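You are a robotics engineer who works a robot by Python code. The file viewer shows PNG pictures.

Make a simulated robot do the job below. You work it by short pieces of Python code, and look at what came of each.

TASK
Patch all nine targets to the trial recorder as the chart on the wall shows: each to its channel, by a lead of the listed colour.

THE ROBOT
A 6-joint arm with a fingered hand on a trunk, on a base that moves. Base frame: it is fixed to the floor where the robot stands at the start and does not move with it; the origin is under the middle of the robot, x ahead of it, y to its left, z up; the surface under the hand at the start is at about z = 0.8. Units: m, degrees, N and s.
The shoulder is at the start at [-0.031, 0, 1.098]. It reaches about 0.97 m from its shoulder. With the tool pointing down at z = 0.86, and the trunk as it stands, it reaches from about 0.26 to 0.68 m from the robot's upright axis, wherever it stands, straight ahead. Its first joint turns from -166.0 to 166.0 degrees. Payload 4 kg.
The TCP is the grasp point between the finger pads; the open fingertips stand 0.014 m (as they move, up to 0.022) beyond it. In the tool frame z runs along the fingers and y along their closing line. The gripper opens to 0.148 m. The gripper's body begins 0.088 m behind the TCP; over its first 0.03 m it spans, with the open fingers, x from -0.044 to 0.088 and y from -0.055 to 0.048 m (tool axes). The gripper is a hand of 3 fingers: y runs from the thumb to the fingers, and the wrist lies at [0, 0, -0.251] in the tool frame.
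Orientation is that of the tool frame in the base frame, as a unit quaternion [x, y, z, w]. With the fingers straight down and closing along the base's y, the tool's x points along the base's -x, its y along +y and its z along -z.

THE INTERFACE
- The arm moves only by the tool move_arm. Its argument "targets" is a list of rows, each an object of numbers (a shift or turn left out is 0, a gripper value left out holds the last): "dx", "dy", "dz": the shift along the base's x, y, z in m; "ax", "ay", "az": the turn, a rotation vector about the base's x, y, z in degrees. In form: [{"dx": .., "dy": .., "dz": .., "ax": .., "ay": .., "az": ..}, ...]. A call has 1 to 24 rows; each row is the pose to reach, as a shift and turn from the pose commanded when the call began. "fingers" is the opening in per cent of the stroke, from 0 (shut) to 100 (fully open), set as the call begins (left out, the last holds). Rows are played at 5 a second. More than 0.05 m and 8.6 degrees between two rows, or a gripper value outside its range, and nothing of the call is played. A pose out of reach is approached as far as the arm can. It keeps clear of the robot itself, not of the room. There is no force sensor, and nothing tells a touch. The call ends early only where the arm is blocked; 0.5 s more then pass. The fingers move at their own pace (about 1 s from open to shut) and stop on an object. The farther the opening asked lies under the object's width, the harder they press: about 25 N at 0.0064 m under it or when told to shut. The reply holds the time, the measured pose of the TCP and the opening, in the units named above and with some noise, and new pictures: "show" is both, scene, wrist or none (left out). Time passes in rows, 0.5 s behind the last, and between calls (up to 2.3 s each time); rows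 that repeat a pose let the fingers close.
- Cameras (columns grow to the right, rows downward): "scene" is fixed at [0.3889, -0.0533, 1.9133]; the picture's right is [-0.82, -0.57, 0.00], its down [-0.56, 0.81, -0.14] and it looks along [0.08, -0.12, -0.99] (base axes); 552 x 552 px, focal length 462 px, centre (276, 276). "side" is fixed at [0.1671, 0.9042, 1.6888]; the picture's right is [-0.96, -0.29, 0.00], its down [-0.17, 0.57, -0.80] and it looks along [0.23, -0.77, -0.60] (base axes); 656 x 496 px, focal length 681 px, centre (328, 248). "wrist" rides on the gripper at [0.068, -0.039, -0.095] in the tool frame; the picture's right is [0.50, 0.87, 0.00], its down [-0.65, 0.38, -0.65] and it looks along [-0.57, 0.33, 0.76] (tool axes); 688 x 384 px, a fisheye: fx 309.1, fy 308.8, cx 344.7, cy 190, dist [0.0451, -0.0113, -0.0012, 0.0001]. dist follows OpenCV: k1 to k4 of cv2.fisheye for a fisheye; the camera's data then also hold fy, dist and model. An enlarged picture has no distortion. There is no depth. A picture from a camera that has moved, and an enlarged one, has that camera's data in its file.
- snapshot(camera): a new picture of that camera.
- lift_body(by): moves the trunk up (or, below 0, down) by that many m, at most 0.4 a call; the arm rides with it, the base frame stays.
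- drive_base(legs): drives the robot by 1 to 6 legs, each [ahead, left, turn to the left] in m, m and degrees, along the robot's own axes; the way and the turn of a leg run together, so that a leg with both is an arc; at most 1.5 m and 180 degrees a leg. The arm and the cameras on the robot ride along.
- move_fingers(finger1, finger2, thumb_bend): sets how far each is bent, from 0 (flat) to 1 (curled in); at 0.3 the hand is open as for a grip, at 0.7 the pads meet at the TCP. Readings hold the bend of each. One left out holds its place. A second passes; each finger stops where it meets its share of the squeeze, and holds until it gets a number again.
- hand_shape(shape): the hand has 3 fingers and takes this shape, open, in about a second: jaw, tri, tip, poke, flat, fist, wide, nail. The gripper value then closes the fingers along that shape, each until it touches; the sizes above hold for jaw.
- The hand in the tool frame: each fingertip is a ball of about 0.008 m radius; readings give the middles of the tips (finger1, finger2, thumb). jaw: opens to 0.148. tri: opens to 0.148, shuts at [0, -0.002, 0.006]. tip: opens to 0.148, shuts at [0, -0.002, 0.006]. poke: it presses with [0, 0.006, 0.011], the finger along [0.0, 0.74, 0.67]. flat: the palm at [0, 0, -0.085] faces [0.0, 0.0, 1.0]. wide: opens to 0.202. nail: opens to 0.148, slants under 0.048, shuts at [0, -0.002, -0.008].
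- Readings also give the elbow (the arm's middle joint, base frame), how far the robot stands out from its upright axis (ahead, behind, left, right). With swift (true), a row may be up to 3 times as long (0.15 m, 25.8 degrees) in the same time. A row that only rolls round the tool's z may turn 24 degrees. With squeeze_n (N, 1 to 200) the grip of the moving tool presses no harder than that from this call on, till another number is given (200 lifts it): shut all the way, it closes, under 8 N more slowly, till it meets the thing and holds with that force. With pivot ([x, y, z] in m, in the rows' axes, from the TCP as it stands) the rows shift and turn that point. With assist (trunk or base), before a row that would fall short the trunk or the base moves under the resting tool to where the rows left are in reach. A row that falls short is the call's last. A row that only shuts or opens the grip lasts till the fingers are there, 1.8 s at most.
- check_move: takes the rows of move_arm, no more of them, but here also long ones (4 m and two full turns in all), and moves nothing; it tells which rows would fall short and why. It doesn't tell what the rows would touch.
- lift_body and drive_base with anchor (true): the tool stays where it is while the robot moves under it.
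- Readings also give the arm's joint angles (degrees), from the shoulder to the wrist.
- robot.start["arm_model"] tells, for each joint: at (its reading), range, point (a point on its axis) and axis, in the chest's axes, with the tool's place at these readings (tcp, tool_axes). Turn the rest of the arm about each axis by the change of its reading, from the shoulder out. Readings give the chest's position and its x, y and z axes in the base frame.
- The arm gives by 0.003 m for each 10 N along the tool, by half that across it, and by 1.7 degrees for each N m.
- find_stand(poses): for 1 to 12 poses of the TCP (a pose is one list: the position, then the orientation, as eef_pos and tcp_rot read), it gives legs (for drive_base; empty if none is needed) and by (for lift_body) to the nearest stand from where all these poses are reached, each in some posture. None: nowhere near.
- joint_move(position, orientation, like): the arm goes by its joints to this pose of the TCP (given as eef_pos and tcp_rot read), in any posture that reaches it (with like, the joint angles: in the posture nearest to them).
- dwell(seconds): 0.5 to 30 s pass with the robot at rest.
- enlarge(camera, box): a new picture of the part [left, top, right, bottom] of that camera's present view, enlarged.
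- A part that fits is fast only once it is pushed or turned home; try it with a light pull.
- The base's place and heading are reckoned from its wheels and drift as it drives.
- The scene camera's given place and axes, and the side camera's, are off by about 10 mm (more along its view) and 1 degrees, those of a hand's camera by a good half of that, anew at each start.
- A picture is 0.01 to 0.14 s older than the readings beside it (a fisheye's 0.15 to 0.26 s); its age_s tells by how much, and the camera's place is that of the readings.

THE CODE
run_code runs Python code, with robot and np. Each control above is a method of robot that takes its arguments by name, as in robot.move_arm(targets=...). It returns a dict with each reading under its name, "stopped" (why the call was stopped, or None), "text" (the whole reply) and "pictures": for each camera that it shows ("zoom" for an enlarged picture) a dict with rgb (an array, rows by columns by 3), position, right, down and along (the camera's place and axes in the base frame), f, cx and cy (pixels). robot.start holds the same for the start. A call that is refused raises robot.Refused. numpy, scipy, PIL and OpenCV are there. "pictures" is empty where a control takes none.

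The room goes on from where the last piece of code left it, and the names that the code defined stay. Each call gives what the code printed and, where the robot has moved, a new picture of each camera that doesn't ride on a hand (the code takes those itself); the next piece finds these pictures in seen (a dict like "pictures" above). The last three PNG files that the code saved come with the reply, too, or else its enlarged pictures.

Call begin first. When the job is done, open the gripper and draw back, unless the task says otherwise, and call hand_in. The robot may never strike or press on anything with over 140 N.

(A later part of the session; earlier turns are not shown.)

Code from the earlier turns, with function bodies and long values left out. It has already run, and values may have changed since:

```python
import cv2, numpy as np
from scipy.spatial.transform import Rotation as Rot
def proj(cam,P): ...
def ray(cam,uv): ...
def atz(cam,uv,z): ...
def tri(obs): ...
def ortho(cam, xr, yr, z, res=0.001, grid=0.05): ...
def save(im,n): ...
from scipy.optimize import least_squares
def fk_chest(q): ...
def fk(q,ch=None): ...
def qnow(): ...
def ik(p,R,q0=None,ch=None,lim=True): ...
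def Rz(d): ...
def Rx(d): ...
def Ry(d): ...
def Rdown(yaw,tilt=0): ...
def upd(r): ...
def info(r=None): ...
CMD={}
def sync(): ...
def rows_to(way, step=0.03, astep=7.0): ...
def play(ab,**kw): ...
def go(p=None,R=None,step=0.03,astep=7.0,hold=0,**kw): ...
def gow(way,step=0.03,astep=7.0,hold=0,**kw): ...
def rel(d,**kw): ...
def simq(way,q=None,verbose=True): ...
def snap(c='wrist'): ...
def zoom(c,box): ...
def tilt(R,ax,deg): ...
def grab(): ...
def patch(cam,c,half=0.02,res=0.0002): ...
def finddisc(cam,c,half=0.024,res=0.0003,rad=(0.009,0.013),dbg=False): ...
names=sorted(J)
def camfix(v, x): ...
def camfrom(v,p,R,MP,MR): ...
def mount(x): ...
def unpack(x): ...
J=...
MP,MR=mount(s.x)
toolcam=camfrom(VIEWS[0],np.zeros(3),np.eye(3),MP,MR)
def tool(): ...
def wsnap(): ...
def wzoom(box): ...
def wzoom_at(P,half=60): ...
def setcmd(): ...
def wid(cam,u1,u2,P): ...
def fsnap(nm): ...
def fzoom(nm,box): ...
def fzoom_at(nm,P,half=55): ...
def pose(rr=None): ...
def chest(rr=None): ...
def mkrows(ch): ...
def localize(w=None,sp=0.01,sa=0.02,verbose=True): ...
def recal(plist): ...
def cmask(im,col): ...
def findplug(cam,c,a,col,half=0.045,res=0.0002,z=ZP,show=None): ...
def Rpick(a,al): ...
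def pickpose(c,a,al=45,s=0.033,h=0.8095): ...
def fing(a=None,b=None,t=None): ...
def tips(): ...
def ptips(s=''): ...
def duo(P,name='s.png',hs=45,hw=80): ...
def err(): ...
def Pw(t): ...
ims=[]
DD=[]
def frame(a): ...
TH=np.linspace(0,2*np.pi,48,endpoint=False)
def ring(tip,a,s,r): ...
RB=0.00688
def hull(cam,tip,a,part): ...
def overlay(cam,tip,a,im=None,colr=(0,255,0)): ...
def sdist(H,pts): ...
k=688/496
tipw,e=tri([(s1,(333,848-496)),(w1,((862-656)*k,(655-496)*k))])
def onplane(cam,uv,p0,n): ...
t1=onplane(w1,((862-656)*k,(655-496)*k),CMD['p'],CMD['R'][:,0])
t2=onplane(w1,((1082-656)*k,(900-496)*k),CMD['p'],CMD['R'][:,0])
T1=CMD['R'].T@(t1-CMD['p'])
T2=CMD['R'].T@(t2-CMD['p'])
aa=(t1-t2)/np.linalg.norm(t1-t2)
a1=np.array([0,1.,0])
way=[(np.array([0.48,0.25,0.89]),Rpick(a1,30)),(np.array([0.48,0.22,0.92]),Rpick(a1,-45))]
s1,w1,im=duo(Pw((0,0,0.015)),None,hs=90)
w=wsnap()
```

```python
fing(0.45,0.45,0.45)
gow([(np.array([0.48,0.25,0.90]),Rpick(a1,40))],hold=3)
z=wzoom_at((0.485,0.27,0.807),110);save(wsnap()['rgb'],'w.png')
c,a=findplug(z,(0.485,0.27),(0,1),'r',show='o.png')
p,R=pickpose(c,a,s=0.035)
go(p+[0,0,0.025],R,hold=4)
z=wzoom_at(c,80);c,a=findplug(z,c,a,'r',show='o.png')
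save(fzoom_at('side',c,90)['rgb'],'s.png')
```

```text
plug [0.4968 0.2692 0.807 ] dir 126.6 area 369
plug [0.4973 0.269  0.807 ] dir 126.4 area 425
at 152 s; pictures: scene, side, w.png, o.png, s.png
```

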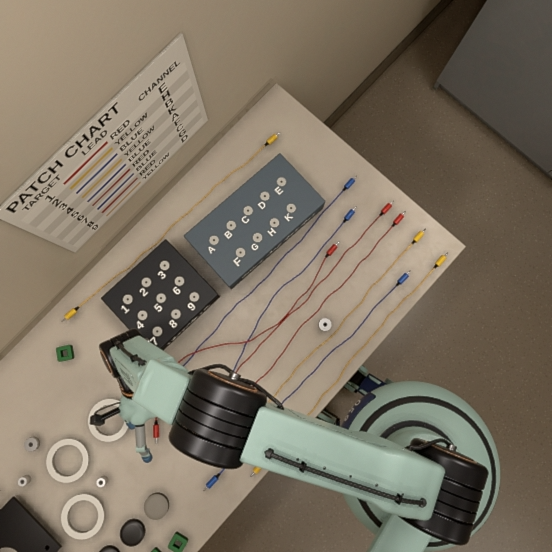

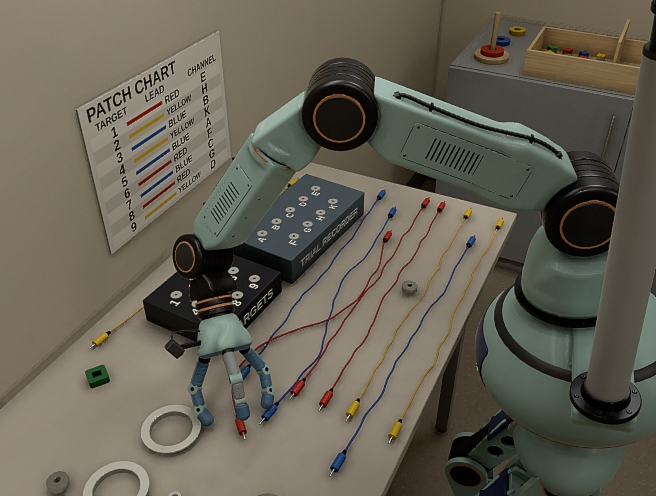

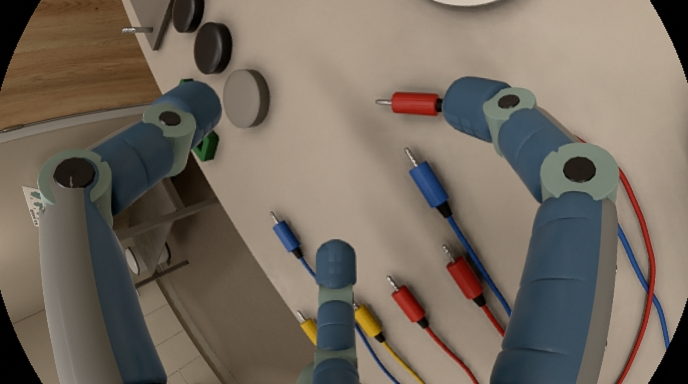

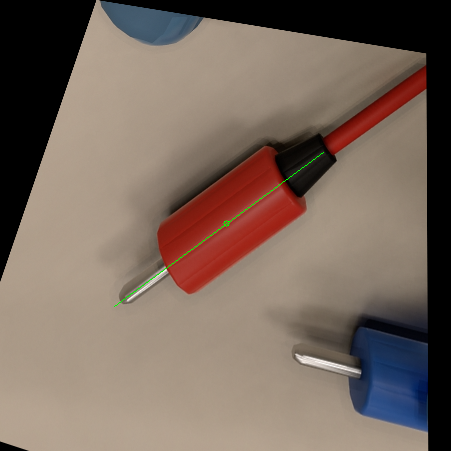

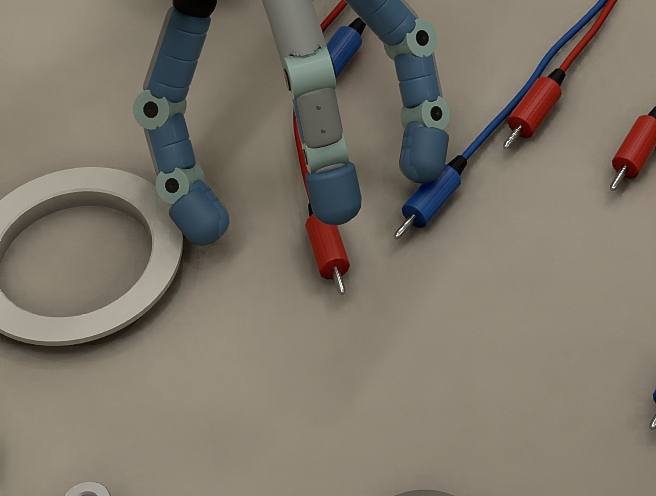

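```python
for nm,uvs in [('0.7',[(288,162),(190,187)]),('0.45',[(169,119),(74,172)]),('0.3',[(109,93),(75,174)])]:
    for xo in (0.008,0.010):
        print(nm,xo,[ (onplane(toolcam,uv,np.array([xo,0,0]),np.array([1.,0,0]))*1000).round(1) for uv in uvs])
w=DD[0][1];k=688/496
print('0.64 distal',CMD['R'].T@(onplane(camfrom(w,CMD['p'],CMD['R'],MP,MR),((677-656)*k,232*k),Pw((0.009,0,0)),CMD['R'][:,0])-CMD['p'])*1000)
```

```text
0.7 0.008 [array([  8. , -19.7, -11.7]), array([  8. , -42.2, -36.4])]
0.7 0.01 [array([ 10. , -20.2, -14.4]), array([ 10. , -41.9, -38.3])]
0.45 0.008 [array([  8. , -57.7, -15.1]), array([  8. , -68.4, -46.2])]
0.45 0.01 [array([ 10. , -56.8, -17.8]), array([ 10. , -67.2, -47.7])]
0.3 0.008 [array([  8. , -79.2, -14.9]), array([  8. , -67.9, -46.6])]
0.3 0.01 [array([ 10. , -77.5, -17.6]), array([ 10. , -66.6, -48.1])]
0.64 distal [  9.     -30.1984 -13.5474]
at 152 s; pictures: none, as the robot has not moved
```

```python
def t2w(t): return CMD['p']+CMD['R']@np.array(t,float)
def w2t(P): return CMD['R'].T@(np.array(P)-CMD['p'])
def edgepts(cam,col,H0,grow=40):
    im=cam['rgb'];m=cmask(im,col).astype(np.uint8);m=cv2.morphologyEx(m,cv2.MORPH_CLOSE,np.ones((5,5),np.uint8));m=cv2.morphologyEx(m,cv2.MORPH_OPEN,np.ones((5,5),np.uint8))
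    cs,_=cv2.findContours(m,cv2.RETR_EXTERNAL,cv2.CHAIN_APPROX_NONE)
    cs=[x for x in cs if len(x)>30]
    if not cs: return np.zeros((0,2)),np.zeros(0,bool)
    pts=np.vstack([x[:,0] for x in cs]).astype(float)
    hsv=cv2.cvtColor(im,cv2.COLOR_RGB2HSV).astype(int)
    occ=(((hsv[...,0]>40)&(hsv[...,0]<125)&(hsv[...,1]>35))|(hsv[...,2]<32))&(m==0)
    occ=cv2.morphologyEx(occ.astype(np.uint8),cv2.MORPH_OPEN,np.ones((3,3),np.uint8))
    occ=cv2.dilate(occ,np.ones((11,11),np.uint8))
    free=occ[pts[:,1].astype(int),pts[:,0].astype(int)]==0
    Hh,Ww=m.shape;free&=(pts[:,0]>2)&(pts[:,1]>2)&(pts[:,0]<Ww-3)&(pts[:,1]<Hh-3)
    pts=pts+0.5;k=sdist(H0,pts)<grow
    return pts[k],free[k]
def fitplug(cams,col,tip,a,plane=None,clicks=(),sp=0.0005,sa=0.03):
    a,u,v=frame(np.array(a,float));tip=np.array(tip,float)
    def un(x):
        aa=a+x[3]*u+x[4]*v;aa/=np.linalg.norm(aa);mid=tip-a*0.028+x[:3];return mid+aa*0.028,aa
    x=np.zeros(5)
    for grow,fs in [(0.004,0.0005),(0.0015,0.0002),(0.0008,0.0001)]:
        t0,a0=un(x);E=[]
        for c in cams:
            sc_=np.linalg.norm(t0-c['position'])/c['f'];pts,fr=edgepts(c,col,hull(c,t0,a0,'body'),grow/sc_);E.append((pts[::2],fr[::2],sc_))
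        def f(x):
            t,aa=un(x);out=[]
            for c,(pts,fr,sc_) in zip(cams,E):
                if len(pts)==0: continue
                d=(sdist(hull(c,t,aa,'body'),pts)+0.5)*sc_/fs;out.append(np.where(fr,d,np.maximum(d,0)))
            for c,uv,s_ in clicks: out.append(np.repeat((proj(c,t-aa*s_)[0]-uv)*np.linalg.norm(t-c['position'])/c['f']/fs,30))
            if plane is not None:
                out.append(np.repeat([((t-aa*0.033)-plane[0])@plane[1]/sp,aa@plane[1]/sa],10)*0.3)
            out.append(x/np.array([0.01,0.01,0.01,0.5,0.5]))
            return np.concatenate(out)
        x=least_squares(f,x,loss='cauchy',diff_step=None,x_scale=[1e-3]*3+[0.03]*2,jac=lambda x:np.array([(f(x+e)-f(x-e))/(2*e.sum()) for e in np.diag([3e-5]*3+[2e-3]*2)]).T,max_nfev=25).x
    t,aa=un(x);ims=[]
    for c,(pts,fr,sc_) in zip(cams,E):
        im=overlay(c,t,aa)
        for q in pts[fr][::3]: cv2.circle(im,(int(q[0]),int(q[1])),1,(255,255,255),-1)
        ims.append(cv2.resize(im,(int(im.shape[1]*600/im.shape[0]),600),interpolation=cv2.INTER_AREA))
    return t,aa,np.hstack(ims)
HAND={}
def inhand(col,side=None,name='s.png',hw=70,clicks=()):
    mid=t2w(HAND['tip']-HAND['a']*0.022)
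    cams=[wzoom_at(mid,hw)]
    if side: cams.append(fzoom_at(side,mid,55 if side=='side' else 46))
    T=tips();pc=(T[0]+T[1])/2
    t,aa,im=fitplug(cams,col,t2w(HAND['tip']),CMD['R']@HAND['a'],plane=(t2w(pc),CMD['R'][:,0]),clicks=clicks)
    HAND['tip']=w2t(t);HAND['a']=CMD['R'].T@aa;HAND['cams']=cams
    A=HAND['a'];d=pc-HAND['tip'];s_=-d@A;n=np.array([0,A[2],-A[1]]);n/=np.linalg.norm(n)
    print('inhand tip',(HAND['tip']*1000).round(1),'alpha %.1f'%np.degrees(np.arctan2(A[2],-A[1])),'skew %.1f'%np.degrees(np.arcsin(A[0])),'s %.1f'%(s_*1000),'axis beyond pinch %.1f'%(-d@n*1000),'half gap %.1f'%((T[0][0]-T[1][0])*500))
    if name: save(im,name)
    return im
fing(0.62,0.62,0.45)
p,R=pickpose(c,a,al=50,s=0.035,h=0.808)
go(p+[0,0,0.02],R);go(p+[0,0,0.003],R,step=0.006,hold=2);ptips();print(err())
fing(0.64,0.64);ptips()
go(p,R,hold=2);ptips();print(err())
fing(0.7,0.7);ptips();print(err())
fing(0.7,0.7);ptips();print(err())
HAND['tip']=w2t(c+a*0.028);HAND['a']=R.T@a
i1=inhand('r','side',None)
rel((0,0,0.02),step=0.005,hold=3);ptips()
i2=inhand('r','side',None);save(np.vstack([i1,i2]),'s.png')
```

```text
[0.62, 0.62, 0.45] [[19.9, 12.7, 5.7], [-19.8, 12.2, 5.8], [0.4, -54.0, 5.9]]
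(array([-2.3, -1.4,  0.8]), array([ 0.15,  0.21, -0.  ]))
 [0.64, 0.64, 0.45] [[17.7, 9.9, 6.2], [-16.6, 9.8, 6.6], [0.4, -54.0, 5.9]]
 [0.64, 0.64, 0.45] [[15.8, 9.0, 5.8], [-16.5, 9.1, 6.5], [0.4, -54.0, 5.9]]
(array([-0.7, -1.9,  0.7]), array([ 0.  ,  0.16, -0.02]))
 [0.65, 0.65, 0.45] [[12.7, 8.0, 8.1], [-14.2, 8.0, 7.3], [0.4, -54.0, 5.9]]
(array([-0.7, -1.9,  0.6]), array([ 0.15,  0.21, -0.  ]))
 [0.66, 0.65, 0.45] [[12.2, 4.6, 8.1], [-13.1, 6.4, 8.6], [0.4, -54.0, 5.9]]
(array([-0.8, -1.7,  0.3]), array([ 0.15,  0.21, -0.  ]))
inhand tip [ -0.5 -13.6  36.9] alpha 53.6 skew -0.1 s 34.3 axis beyond pinch 1.6 half gap 12.7
 [0.66, 0.65, 0.45] [[12.2, 4.6, 8.1], [-13.1, 6.4, 8.6], [0.4, -54.0, 5.9]]
inhand tip [ -0.4 -13.5  37.6] alpha 51.1 skew 1.1 s 34.7 axis beyond pinch 3.5 half gap 12.7
at 160 s; pictures: scene, side, s.png
```

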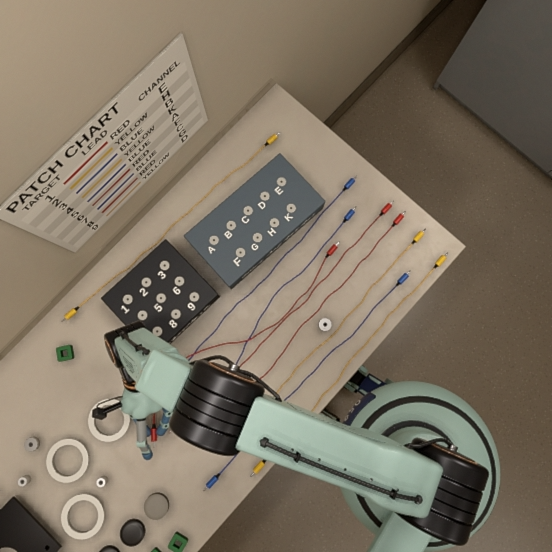

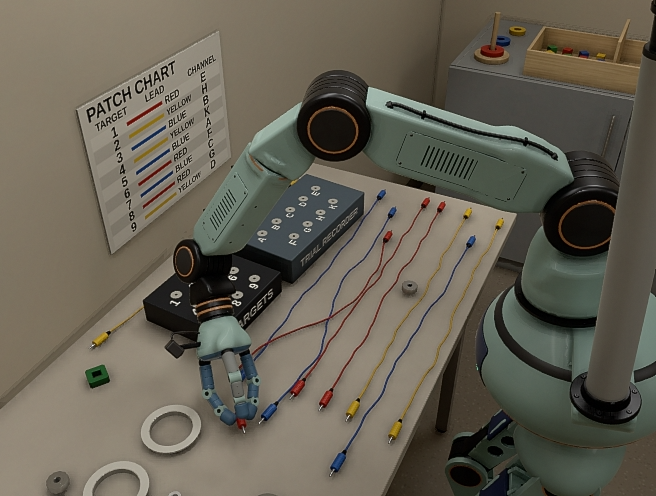

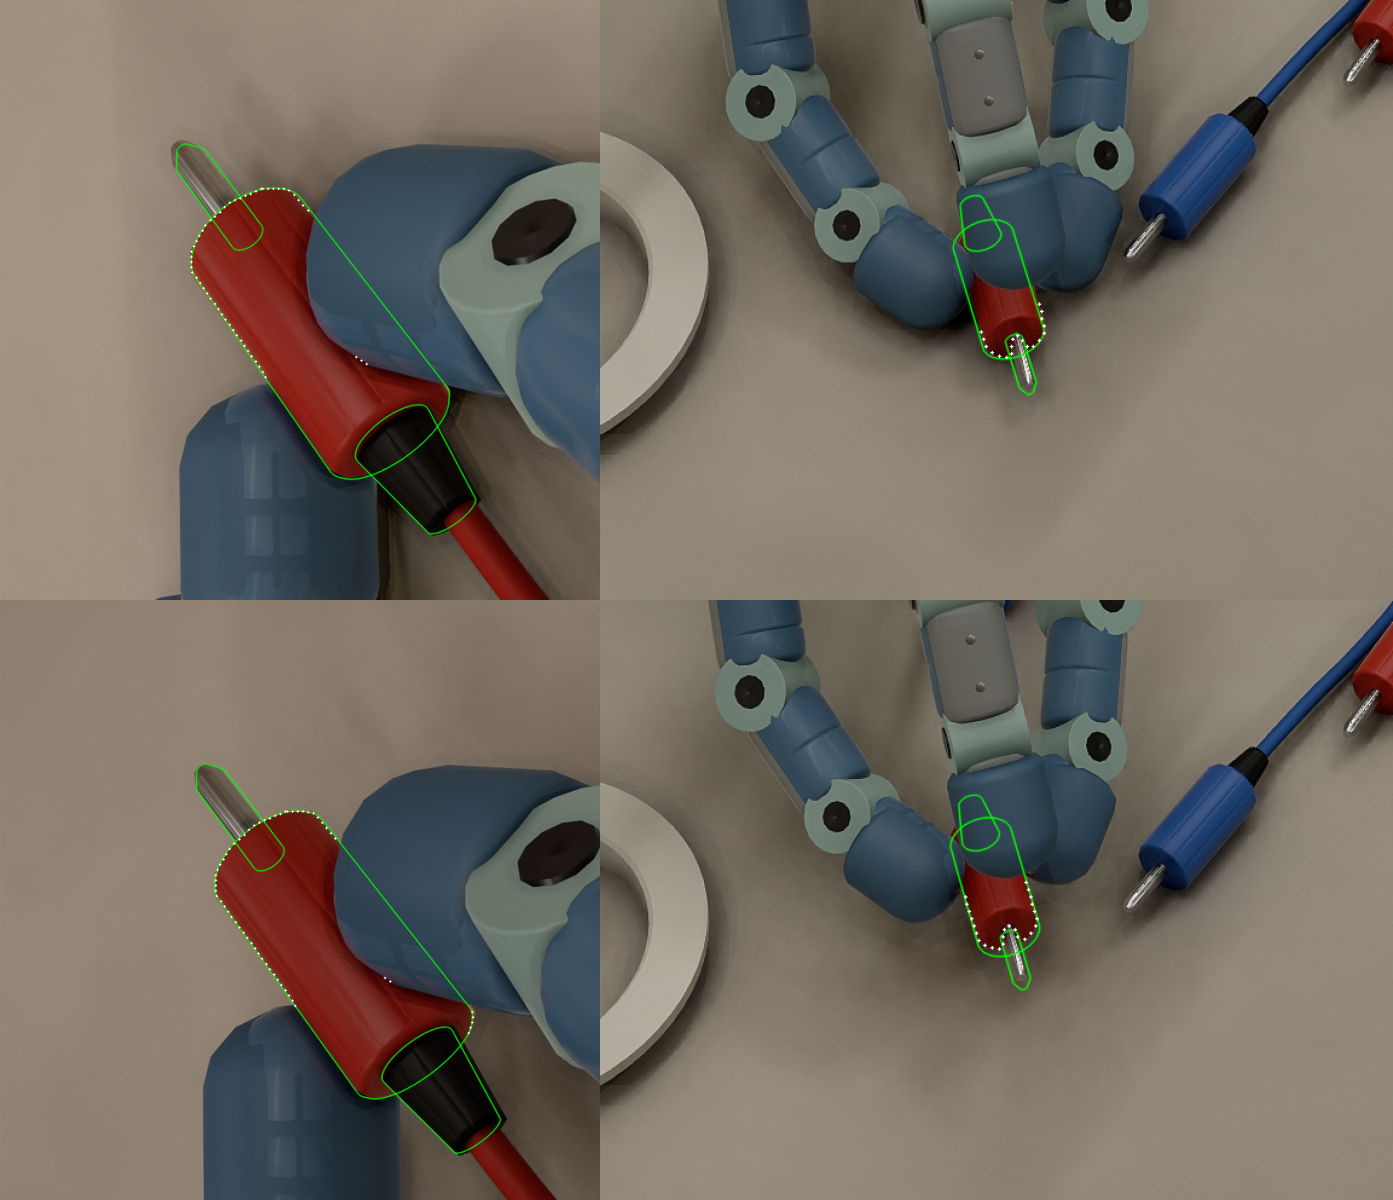

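```python
def holding():
    T=tips();return (T[0][0]-T[1][0])/2>0.0095
def Rins(h,tiltv=None):
    # plug axis straight down; h = horizontal direction from the plug toward the wrist
    h=np.array([h[0],h[1],0.]);h/=np.linalg.norm(h);A=HAND['a'];b=np.array([0,0,-1.]);b=b-(b@A)*A;b/=np.linalg.norm(b)
    dn=np.array([0,0,-1.])
    return np.c_[dn,h,np.cross(dn,h)]@np.c_[A,b,np.cross(A,b)].T
fing(t=0.67)
a1=np.array([-0.6,0.8,0])
gow([(np.array([0.49,0.24,0.87]),Rpick(a1,30)),(np.array([0.49,0.21,0.89]),Rpick(a1,5))],step=0.01,astep=4,hold=3);ptips()
i1=inhand('r',None,None);s1=fzoom_at('side',CMD['p'],120)['rgb']
way=[(np.array([0.5,0.17,0.92]),Rins((-0.75,0.66)))];simq(way)
if holding():
    gow(way,step=0.01,astep=4,hold=3);ptips()
i2=inhand('r',None,None);s2=fzoom_at('side',CMD['p'],120)['rgb']
save(np.hstack([i1,i2]),'s.png');save(np.hstack([s1,s2]),'s2.png')
```

```text
[0.66, 0.65, 0.64] [[12.2, 4.6, 8.1], [-13.1, 6.4, 8.6], [0.2, -22.3, 8.6]]
inhand tip [ -0.6 -14.3  37. ] alpha 49.4 skew 0.8 s 34.6 axis beyond pinch 3.6 half gap 12.7
simq worst 0.0 end [-40.  35. 119. -76.  45. 147.] min [-40.  32. 109. -76.  31.  88.] max [-27.  35. 119. -13.  45. 147.]
 [0.66, 0.65, 0.64] [[12.2, 4.6, 8.1], [-13.1, 6.4, 8.6], [0.2, -22.3, 8.6]]
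inhand tip [ -0.3 -14.5  36.7] alpha 49.3 skew 0.7 s 34.5 axis beyond pinch 3.4 half gap 12.7
at 168 s; pictures: scene, side, s.png, s2.png
```

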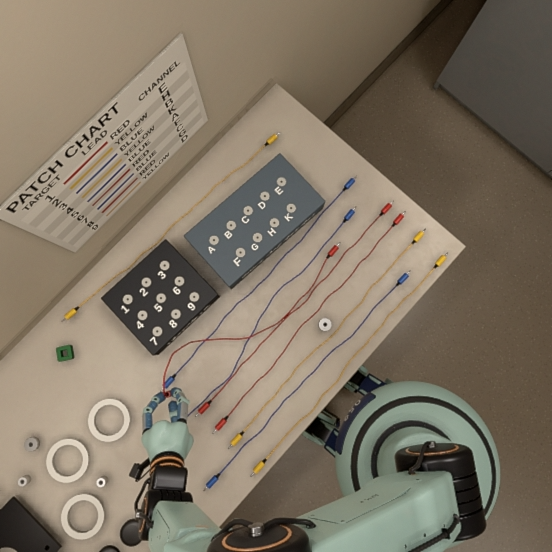

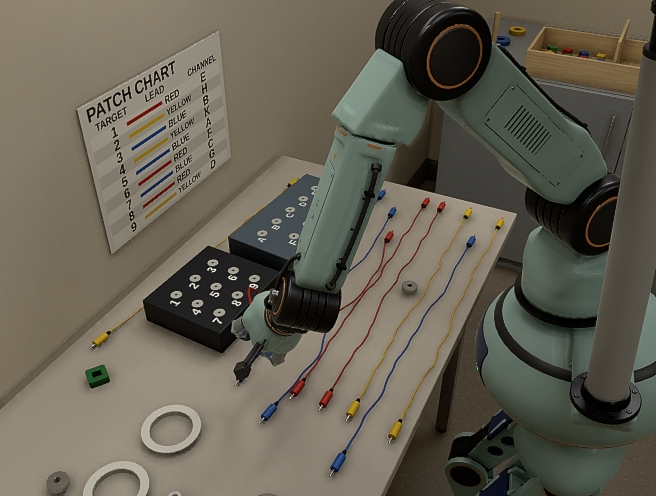

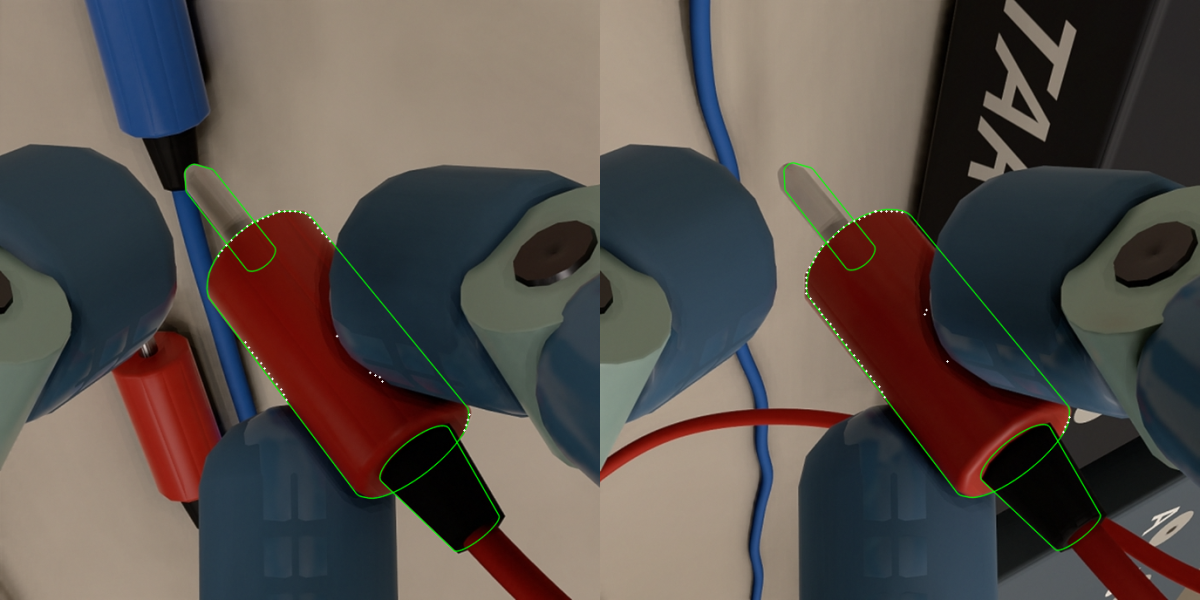

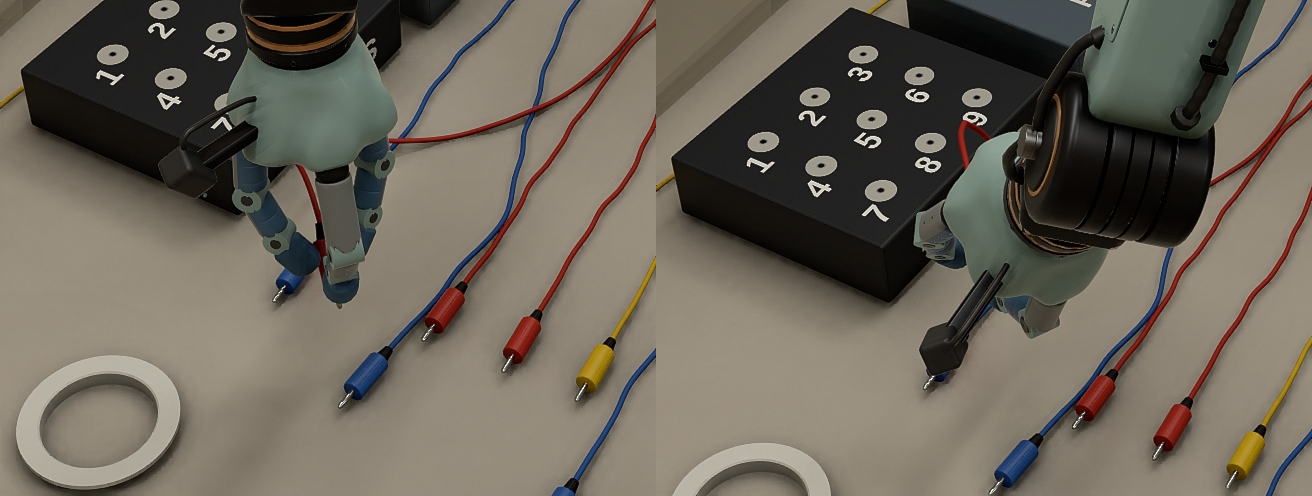

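```python
def tipto(P,R): return np.array(P,float)-R@HAND['tip']
def hdir(d): return np.array([np.cos(np.radians(d)),np.sin(np.radians(d)),0])
for hd in [100,120,140,160]:
    R=Rins(hdir(hd));print(hd,end=' ');simq([(tipto(J['6']+[0,0,0.04],R),R)])
R=Rins(hdir(140))
gow([(tipto((0.54,0.1,0.90),R),R),(tipto(J['6']+[0,0,0.04],R),R),(tipto(J['6']+[0,0,0.02],R),R)],step=0.012,astep=4,hold=4);ptips()
w=wsnap();L=localize(w);save(w['rgb'],'w.png')
inhand('r',None,'s.png',hw=90);save(fzoom_at('side',J['6']+[0,0,0.03],100)['rgb'],'s2.png')
```

```text
100 simq worst 0.0 end [-13.  46.  87. -52.  58. 127.] min [-36.  35.  87. -73.  46. 127.] max [-13.  46. 116. -52.  58. 145.]
120 simq worst 0.0 end [-12.  39. 101. -69.  43. 128.] min [-36.  35. 101. -76.  43. 128.] max [-12.  39. 118. -69.  45. 145.]
140 simq worst 0.0 end [ -9.  34. 113. -95.  30. 135.] min [-35.  33. 113. -95.  30. 135.] max [ -9.  34. 120. -80.  43. 146.]
160 simq worst 0.0 end [  -2.   32.  120. -137.   21.  155.] min [ -35.   31.  120. -137.   21.  147.] max [ -2.  33. 124. -83.  42. 155.]
 [0.66, 0.66, 0.64] [[12.2, 4.6, 8.1], [-13.1, 6.4, 8.6], [0.2, -22.3, 8.6]]
loc 369BFG rms 0.06 [-0.1397 -0.4743 -0.5071] [-0.2404  0.0751  0.0054]
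inhand tip [ -0.2 -15.3  36.1] alpha 46.9 skew 1.3 s 34.5 axis beyond pinch 3.7 half gap 12.7
at 174 s; pictures: scene, side, w.png, s.png, s2.png
```

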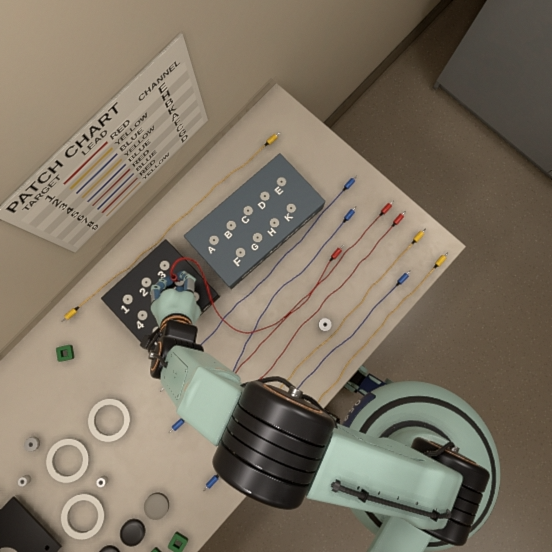

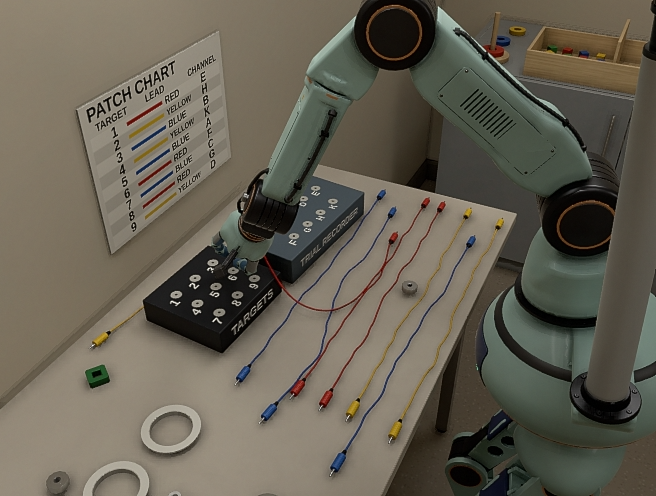

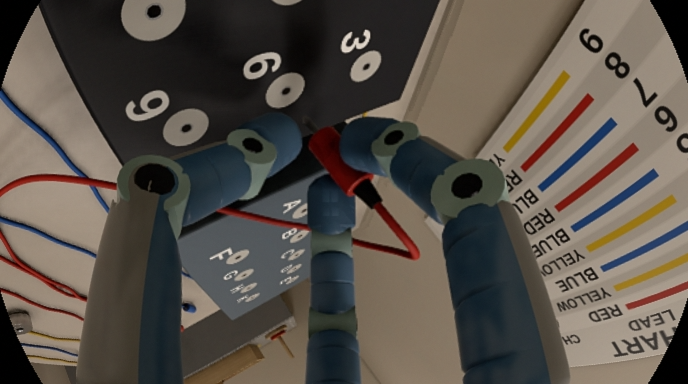

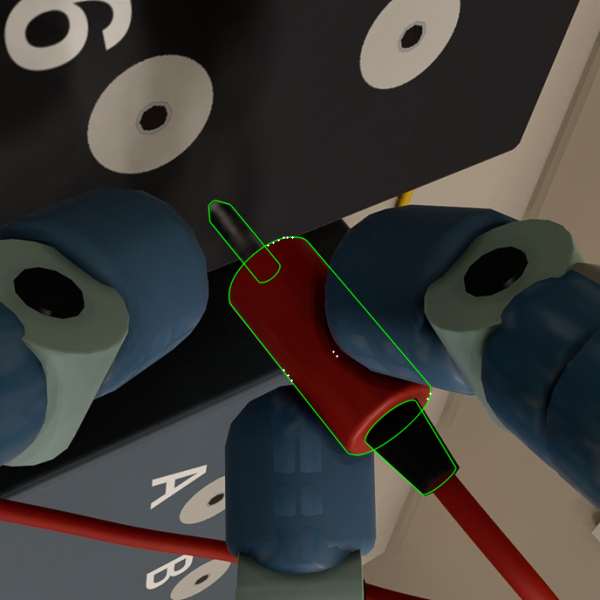

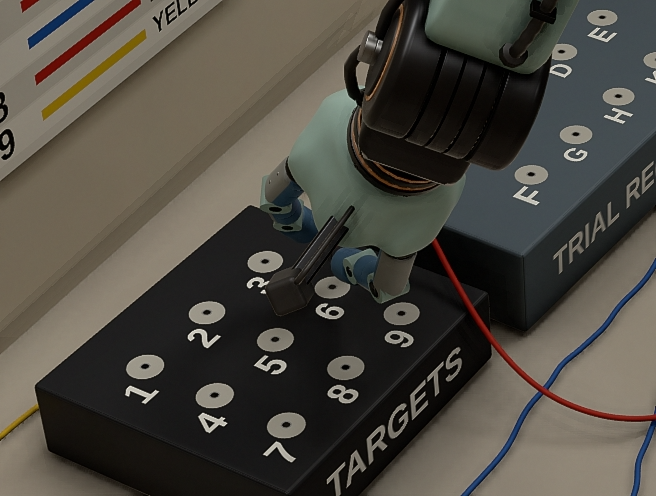

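```python
from scipy.ndimage import map_coordinates,gaussian_filter,gaussian_filter1d
def like(im,col):
    f=im.astype(np.float32);R_,G_,B_=f[...,0],f[...,1],f[...,2]
    return {'r':R_-1.2*G_,'y':(R_+G_)/2-1.25*B_,'b':B_-0.5*G_-1.2*R_}[col]
def sph_hull(cam,items):
    P=[]
    for c,r in items:
        d=c-cam['position'];a,u,v=frame(d);P.append(c+r*(np.outer(np.cos(TH),u)+np.outer(np.sin(TH),v)))
    return cv2.convexHull(proj(cam,np.vstack(P)).astype(np.float32))[:,0]
def fingercaps(which=(0,1,2)):
    T=tips();out=[]
    for i in which:
        t=T[i];u=np.array([[0.866,0.5,0],[-0.866,0.5,0],[0,-1,0]][i]);r=t@u
        rd=np.interp(r,[0.008,0.02,0.054,0.081],[0.020,0.030,0.057,0.078]);rm=np.interp(r,[0.008,0.02,0.054,0.081],[0.042,0.050,0.068,0.067]);zm=np.interp(r,[0.008,0.054],[-0.037,-0.047])
        out.append([t,u*rd+[0,0,-0.014],u*rm+[0,0,zm],u*0.038+[0,0,-0.085]])
    return out
def contour_samples(H,n=160):
    H=H.astype(float);Q=np.vstack([H,H[:1]]);L=np.r_[0,np.cumsum(np.linalg.norm(np.diff(Q,axis=0),axis=1))];s=np.linspace(0,L[-1],n,endpoint=False)
    at=lambda s:np.c_[np.interp(s%L[-1],L,Q[:,0]),np.interp(s%L[-1],L,Q[:,1])]
    P=at(s);T=at(s+2)-at(s-2);N=np.c_[T[:,1],-T[:,0]];N/=np.linalg.norm(N,axis=1)[:,None]
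    if ((H.mean(0)-P)*N).sum(1).mean()>0:N=-N
    return P,N
def fitplug(cams,col,tip,a,plane=None,clicks=(),occ=None,sp=0.0005,sa=0.03,ranges=(0.004,0.002,0.001,0.0006)):
    a,u,v=frame(np.array(a,float));tip=np.array(tip,float)
    def un(x):
        aa=a+x[3]*u+x[4]*v;aa/=np.linalg.norm(aa);mid=tip-a*0.028+x[:3];return mid+aa*0.028,aa
    x=np.zeros(5);Ls=[gaussian_filter(like(c['rgb'],col),1.0) for c in cams];Ms=[cv2.dilate(cmask(c['rgb'],col).astype(np.uint8),np.ones((3,3),np.uint8)) for c in cams]
    for rng in ranges:
        t0,a0=un(x);E=[]
        for ci,(c,Lk,M) in enumerate(zip(cams,Ls,Ms)):
            sc_=np.linalg.norm(t0-a0*0.028-c['position'])/c['f'];P,N=contour_samples(hull(c,t0,a0,'body'))
            k=np.arange(-max(rng/sc_,3),max(rng/sc_,3)+.01,0.5);Q=P[:,None]+k[None,:,None]*N[:,None]
            V=map_coordinates(Lk,[Q[...,1]-0.5,Q[...,0]-0.5],order=1,mode='nearest');G=-np.gradient(V,axis=1)
            Qi=Q-3*N[:,None];ins=map_coordinates(M,[Qi[...,1]-0.5,Qi[...,0]-0.5],order=0)>0
            G=G*ins;j=G.argmax(1);ii=np.arange(len(P));ok=(G[ii,j]>1.5)&(j>0)&(j<len(k)-1);pts=Q[ii,j]
            for Hh in (occ[ci] if occ else []): ok&=sdist(Hh,pts)>0
            toward=(c['position']-t0)@a0
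            ok&=sdist(hull(c,t0,a0,'rel' if toward<-0.028 else 'pin'),pts)>0.0006/sc_
            E.append((pts[ok],sc_))
        fs=max(rng/6,0.0001)
        def f(x):
            t,aa=un(x);out=[]
            for c,(pts,sc_) in zip(cams,E):
                if len(pts): out.append(sdist(hull(c,t,aa,'body'),pts)*sc_/fs)
            for c,uv,s_ in clicks: out.append(np.repeat((proj(c,t-aa*s_)[0]-uv)*np.linalg.norm(t-c['position'])/c['f']/fs,20)*0.5)
            if plane is not None:
                out.append(np.repeat([((t-aa*0.033)-plane[0])@plane[1]/sp,aa@plane[1]/sa],10)*0.4)
            out.append(x/np.array([0.01,0.01,0.01,0.5,0.5]))
            return np.concatenate(out)
        x=least_squares(f,x,loss='cauchy',x_scale=[1e-3]*3+[0.03]*2,jac=lambda x:np.array([(f(x+e)-f(x-e))/(2*e.sum()) for e in np.diag([3e-5]*3+[2e-3]*2)]).T,max_nfev=25).x
    t,aa=un(x);ims=[]
    for ci,(c,(pts,sc_)) in enumerate(zip(cams,E)):
        im=overlay(c,t,aa,bright(c['rgb']))
        for q in pts: cv2.circle(im,(int(q[0]),int(q[1])),1,(255,255,255),-1)
        ims.append(im)
    HAND['npts']=[int((np.abs(sdist(hull(c,t,aa,'body'),pts))*sc_<0.0002).sum()) if len(pts) else 0 for c,(pts,sc_) in zip(cams,E)]
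    return t,aa,ims
def bright(im): return (255*(im/255.)**0.7).astype(np.uint8)
def hs(ims,h=600): return np.hstack([cv2.resize(im,(int(im.shape[1]*h/im.shape[0]),h),interpolation=cv2.INTER_AREA) for im in ims])
def inhand(col,side=None,name='s.png',hw=70,clicks=(),jack=None,cams=None):
    mid=t2w(HAND['tip']-HAND['a']*0.020)
    if cams is None:
        cams=[wzoom_at(mid,hw)]
        if side: cams.append(fzoom_at(side,mid,55 if side=='side' else 46))
    T=tips();pc=(T[0]+T[1])/2;occ=[]
    for c in cams:
        o=[]
        for cp in fingercaps():
            if np.linalg.norm(t2w(cp[0])-c['position'])<np.linalg.norm(t2w(pc)-c['position'])+0.003:
                o.append(sph_hull(c,[(t2w(cp[0]),0.0098),(t2w(cp[0]+(cp[1]-cp[0])*0.3),0.0115),(t2w(cp[1]),0.0115)]))
        occ.append(o)
    t,aa,ims=fitplug(cams,col,t2w(HAND['tip']),CMD['R']@HAND['a'],plane=(t2w(pc),CMD['R'][:,0]),clicks=clicks,occ=occ)
    HAND['tip']=w2t(t);HAND['a']=CMD['R'].T@aa;HAND['cams']=cams
    A=HAND['a'];d=pc-HAND['tip'];s_=-d@A;n=np.array([0,A[2],-A[1]]);n/=np.linalg.norm(n)
    print('inhand tip',(HAND['tip']*1000).round(1),'alpha %.1f'%np.degrees(np.arctan2(A[2],-A[1])),'skew %.1f'%np.degrees(np.arcsin(A[0])),'s %.1f'%(s_*1000),'beyond %.1f'%(-d@n*1000),'halfgap %.1f'%((T[0][0]-T[1][0])*500),'n',HAND['npts'])
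    if jack is not None:
        c=cams[0];ff=finddisc(c,J[jack],rad=(0.0098,0.0112));Pj=J[jack] if ff is None else ff[1]
        print('  jack',jack,'seen' if ff is not None else 'NOT seen',((Pj-J[jack])*1000).round(2),'tip-jack',((t-Pj)*1000).round(2),'lean',np.degrees(aa[:2]).round(1))
        HAND['jack']=Pj
        for im,c in zip(ims,cams):
            q=proj(c,[t[0],t[1],Pj[2]])[0];cv2.drawMarker(im,(int(q[0]),int(q[1])),(255,0,255),cv2.MARKER_CROSS,10,1)
    im=hs(ims)
    if name: save(im,name)
    return im
i1=inhand('r',None,None,jack='6',hw=80)
R=Rins(hdir(140));go(tipto(HAND['jack']+[0,0,0.004],R),R,step=0.006,hold=4)
i2=inhand('r',None,None,jack='6');save(np.hstack([i1,i2]),'s.png')
save(hs([fzoom_at('side',J['6']+[0,0,0.02],55)['rgb'],fzoom_at('scene',J['6']+[0,0,0.02],46)['rgb']],500),'s2.png')
```

```text
inhand tip [ -0.7 -15.   36.5] alpha 47.6 skew 0.5 s 34.6 beyond 3.8 halfgap 12.7 n [91]
  jack 6 seen [0.47 0.07 0.  ] tip-jack [-1.14 -0.   19.85] lean [-1.4  0.9]
inhand tip [ -0.7 -15.1  36.4] alpha 47.3 skew 0.6 s 34.6 beyond 3.9 halfgap 12.7 n [91]
  jack 6 NOT seen [0. 0. 0.] tip-jack [0.38 0.19 3.96] lean [-0.2  0.3]
at 176 s; pictures: scene, side, s.png, s2.png
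```

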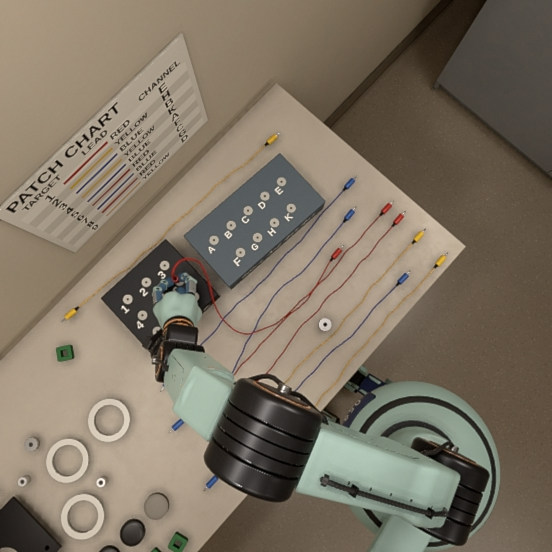

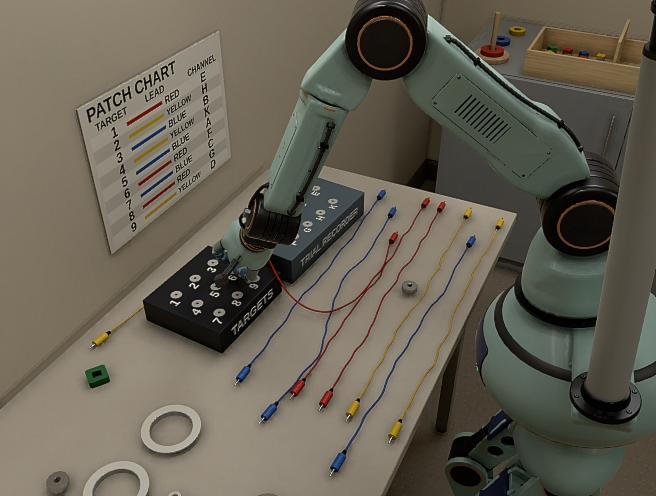

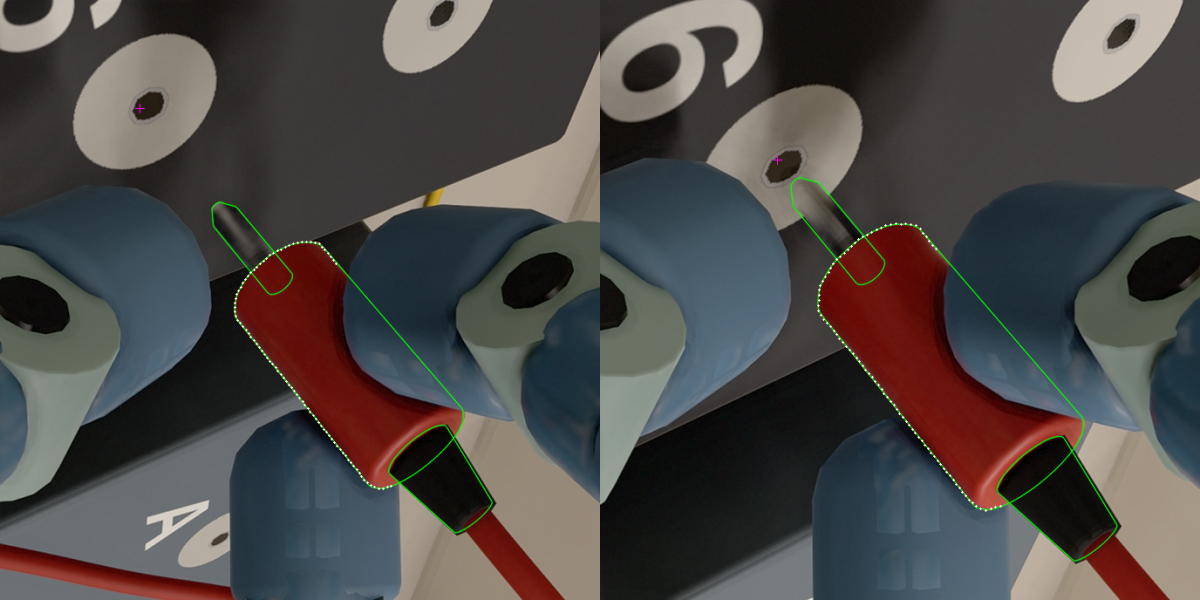

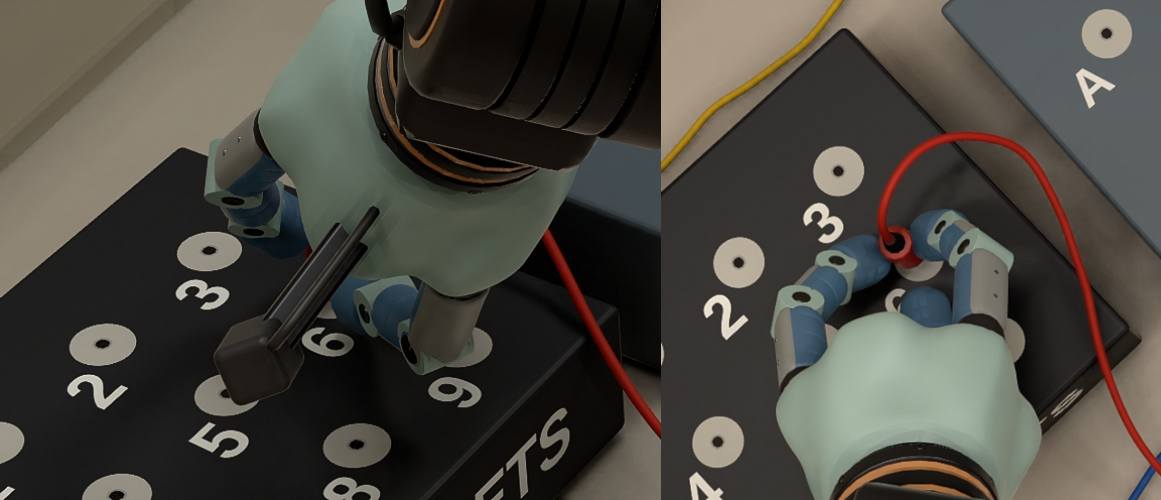

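```python
RD=0.01049
def disc_edges(c,Pj,rng):
    if (Pj-c['position'])@c['along']<0.02: return None
    ph=np.linspace(0,2*np.pi,60,endpoint=False);U=np.c_[np.cos(ph),np.sin(ph),0*ph]
    uv=proj(c,Pj)[0];H,W=c['rgb'].shape[:2]
    if not(0<uv[0]<W and 0<uv[1]<H): return None
    if 'gray' not in c: c['gray']=gaussian_filter(c['rgb'][...,0].astype(np.float32),0.7);c['sat']=cv2.cvtColor(c['rgb'],cv2.COLOR_RGB2HSV)[...,1].astype(np.float32)
    st=0.0001;k=np.arange(-rng,rng+1e-9,st);Q=Pj+U[:,None]*(RD+k)[None,:,None]
    q=proj(c,Q.reshape(-1,3)).reshape(len(ph),len(k),2)
    V=map_coordinates(c['gray'],[q[...,1]-0.5,q[...,0]-0.5],order=1,mode='nearest');G=-gaussian_filter1d(V,1.5,axis=1,order=1)
    j=G.argmax(1);ii=np.arange(len(ph));pe=Q[ii,j]
    def val(P,ch):
        q=proj(c,P);return map_coordinates(c[ch],[q[:,1]-0.5,q[:,0]-0.5],order=1,mode='nearest')
    vi=val(pe-U*0.0012,'gray');vo=val(pe+U*0.0012,'gray');si=val(pe-U*0.0012,'sat');so=val(pe+U*0.0012,'sat')
    pts=q[ii,j];ok=(j>0)&(j<len(k)-1)&(vi>1.5*vo)&(vi>55)&(si<80)&(so<110)&(pts[:,0]>2)&(pts[:,1]>2)&(pts[:,0]<W-2)&(pts[:,1]<H-2)
    return pts[ok] if ok.sum()>=12 else None
def rays(c,uv):
    if c.get('model')=='fisheye':
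        a=(uv[:,0]-c['cx'])/c['f'];b=(uv[:,1]-c['cy'])/c['fy'];td=np.hypot(a,b)+1e-12;th=td.copy();k=c['dist']
        for i in range(12): th=td/(1+k[0]*th**2+k[1]*th**4+k[2]*th**6+k[3]*th**8)
        return np.c_[a/td*np.sin(th),b/td*np.sin(th),np.cos(th)]
    return np.c_[(uv[:,0]-c['cx'])/c['f'],(uv[:,1]-c['cy'])/c['f'],np.ones(len(uv))]
def loc2(ws,sp=0.002,sa=0.006,apply=True,rngs=(0.003,0.0015,0.001)):
    p,R=tool();x=np.zeros(6)
    for rng in rngs:
        ob=[]
        for w in ws:
            c=camfrom(w,p+x[:3],Rot.from_rotvec(x[3:]).as_matrix()@R,MP,MR)
            for k in names:
                e=disc_edges(c,J[k],rng)
                if 'gray' in c: w['gray'],w['sat']=c['gray'],c['sat']
                if e is not None: ob.append((k,rays(c,e),np.linalg.norm(J[k]-c['position'])/c['f']))
        if not ob: print('loc2: no jacks');return 0
        def f(x):
            R2=Rot.from_rotvec(x[3:]).as_matrix()@R;o=p+x[:3]+R2@MP;C=R2@MR;out=[]
            for k,d,px in ob:
                D=d@C.T;P=o+D*((J[k][2]-o[2])/D[:,2])[:,None];out.append((np.hypot(*(P-J[k])[:,:2].T)-RD)/(0.0001+0.4*px))
            return np.concatenate(out+[np.repeat(np.r_[x[:3]/sp,x[3:]/sa],16)*0.5])
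        s=least_squares(f,x,loss='cauchy',x_scale=0.001);x=s.x
    n=int((np.abs(s.fun[:-96])<1.5).sum())
    print('loc2',''.join(k for k,_,_ in ob),'inl %d/%d'%(n,len(s.fun)-96),(x[:3]*1000).round(2),np.degrees(x[3:]).round(2))
    if apply: CMD['p']=p+x[:3];CMD['R']=Rot.from_rotvec(x[3:]).as_matrix()@R
    return n
def measure(col,jack,side='scene',hw=70,name=None,apply=True):
    mid=t2w(HAND['tip']-HAND['a']*0.020)
    w=wsnap();z=wzoom_at(mid,hw);p0,R0_=tool();loc2([w,z]);HAND['w']=w
    cams=[camfrom(z,CMD['p'],CMD['R'],MP,MR)]
    for sd_ in ([side] if isinstance(side,str) else side or []): cams.append(fzoom_at(sd_,mid,55 if sd_=='side' else 46))
    im=inhand(col,name=None,cams=cams)
    t=t2w(HAND['tip']);aa=CMD['R']@HAND['a'];print('  tip-jack',((t-J[jack])*1000).round(2),'lean',np.degrees(aa[:2]).round(1))
    q=proj(cams[0],J[jack])[0]*600/688;cv2.drawMarker(im,(int(q[0]),int(q[1])),(0,255,255),cv2.MARKER_TILTED_CROSS,8,1)
    q=proj(cams[0],[t[0],t[1],J[jack][2]])[0]*600/688;cv2.drawMarker(im,(int(q[0]),int(q[1])),(255,0,255),cv2.MARKER_CROSS,10,1)
    HAND['true']=tool()
    if not apply: CMD['p'],CMD['R']=p0,R0_
    if name: save(im,name)
    return im
i1=measure('r','6')
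R=Rins(hdir(140));go(tipto(J['6']+[0,0,0.002],R),R,step=0.006,hold=3)
i2=measure('r','6');save(np.vstack([i1,i2]),'s.png')
```

```text
loc2 3689ACF36 inl 259/297 [-0.19 -0.16 -0.79] [ 0.09  0.2  -0.08]
inhand tip [ -0.4 -15.1  35.7] alpha 47.8 skew 0.1 s 34.1 beyond 3.1 halfgap 12.7 n [88, 60]
  tip-jack [-0.11  0.58  3.64] lean [-0.3 -0.3]
loc2 3689ADF36 inl 257/286 [0.38 0.29 0.19] [-0.1  -0.03 -0.23]
inhand tip [ -0.4 -15.1  35.8] alpha 47.7 skew 0.2 s 34.2 beyond 3.2 halfgap 12.7 n [88, 59]
  tip-jack [0.4  0.14 2.11] lean [0. 0.]
at 177 s; pictures: scene, side, s.png
```

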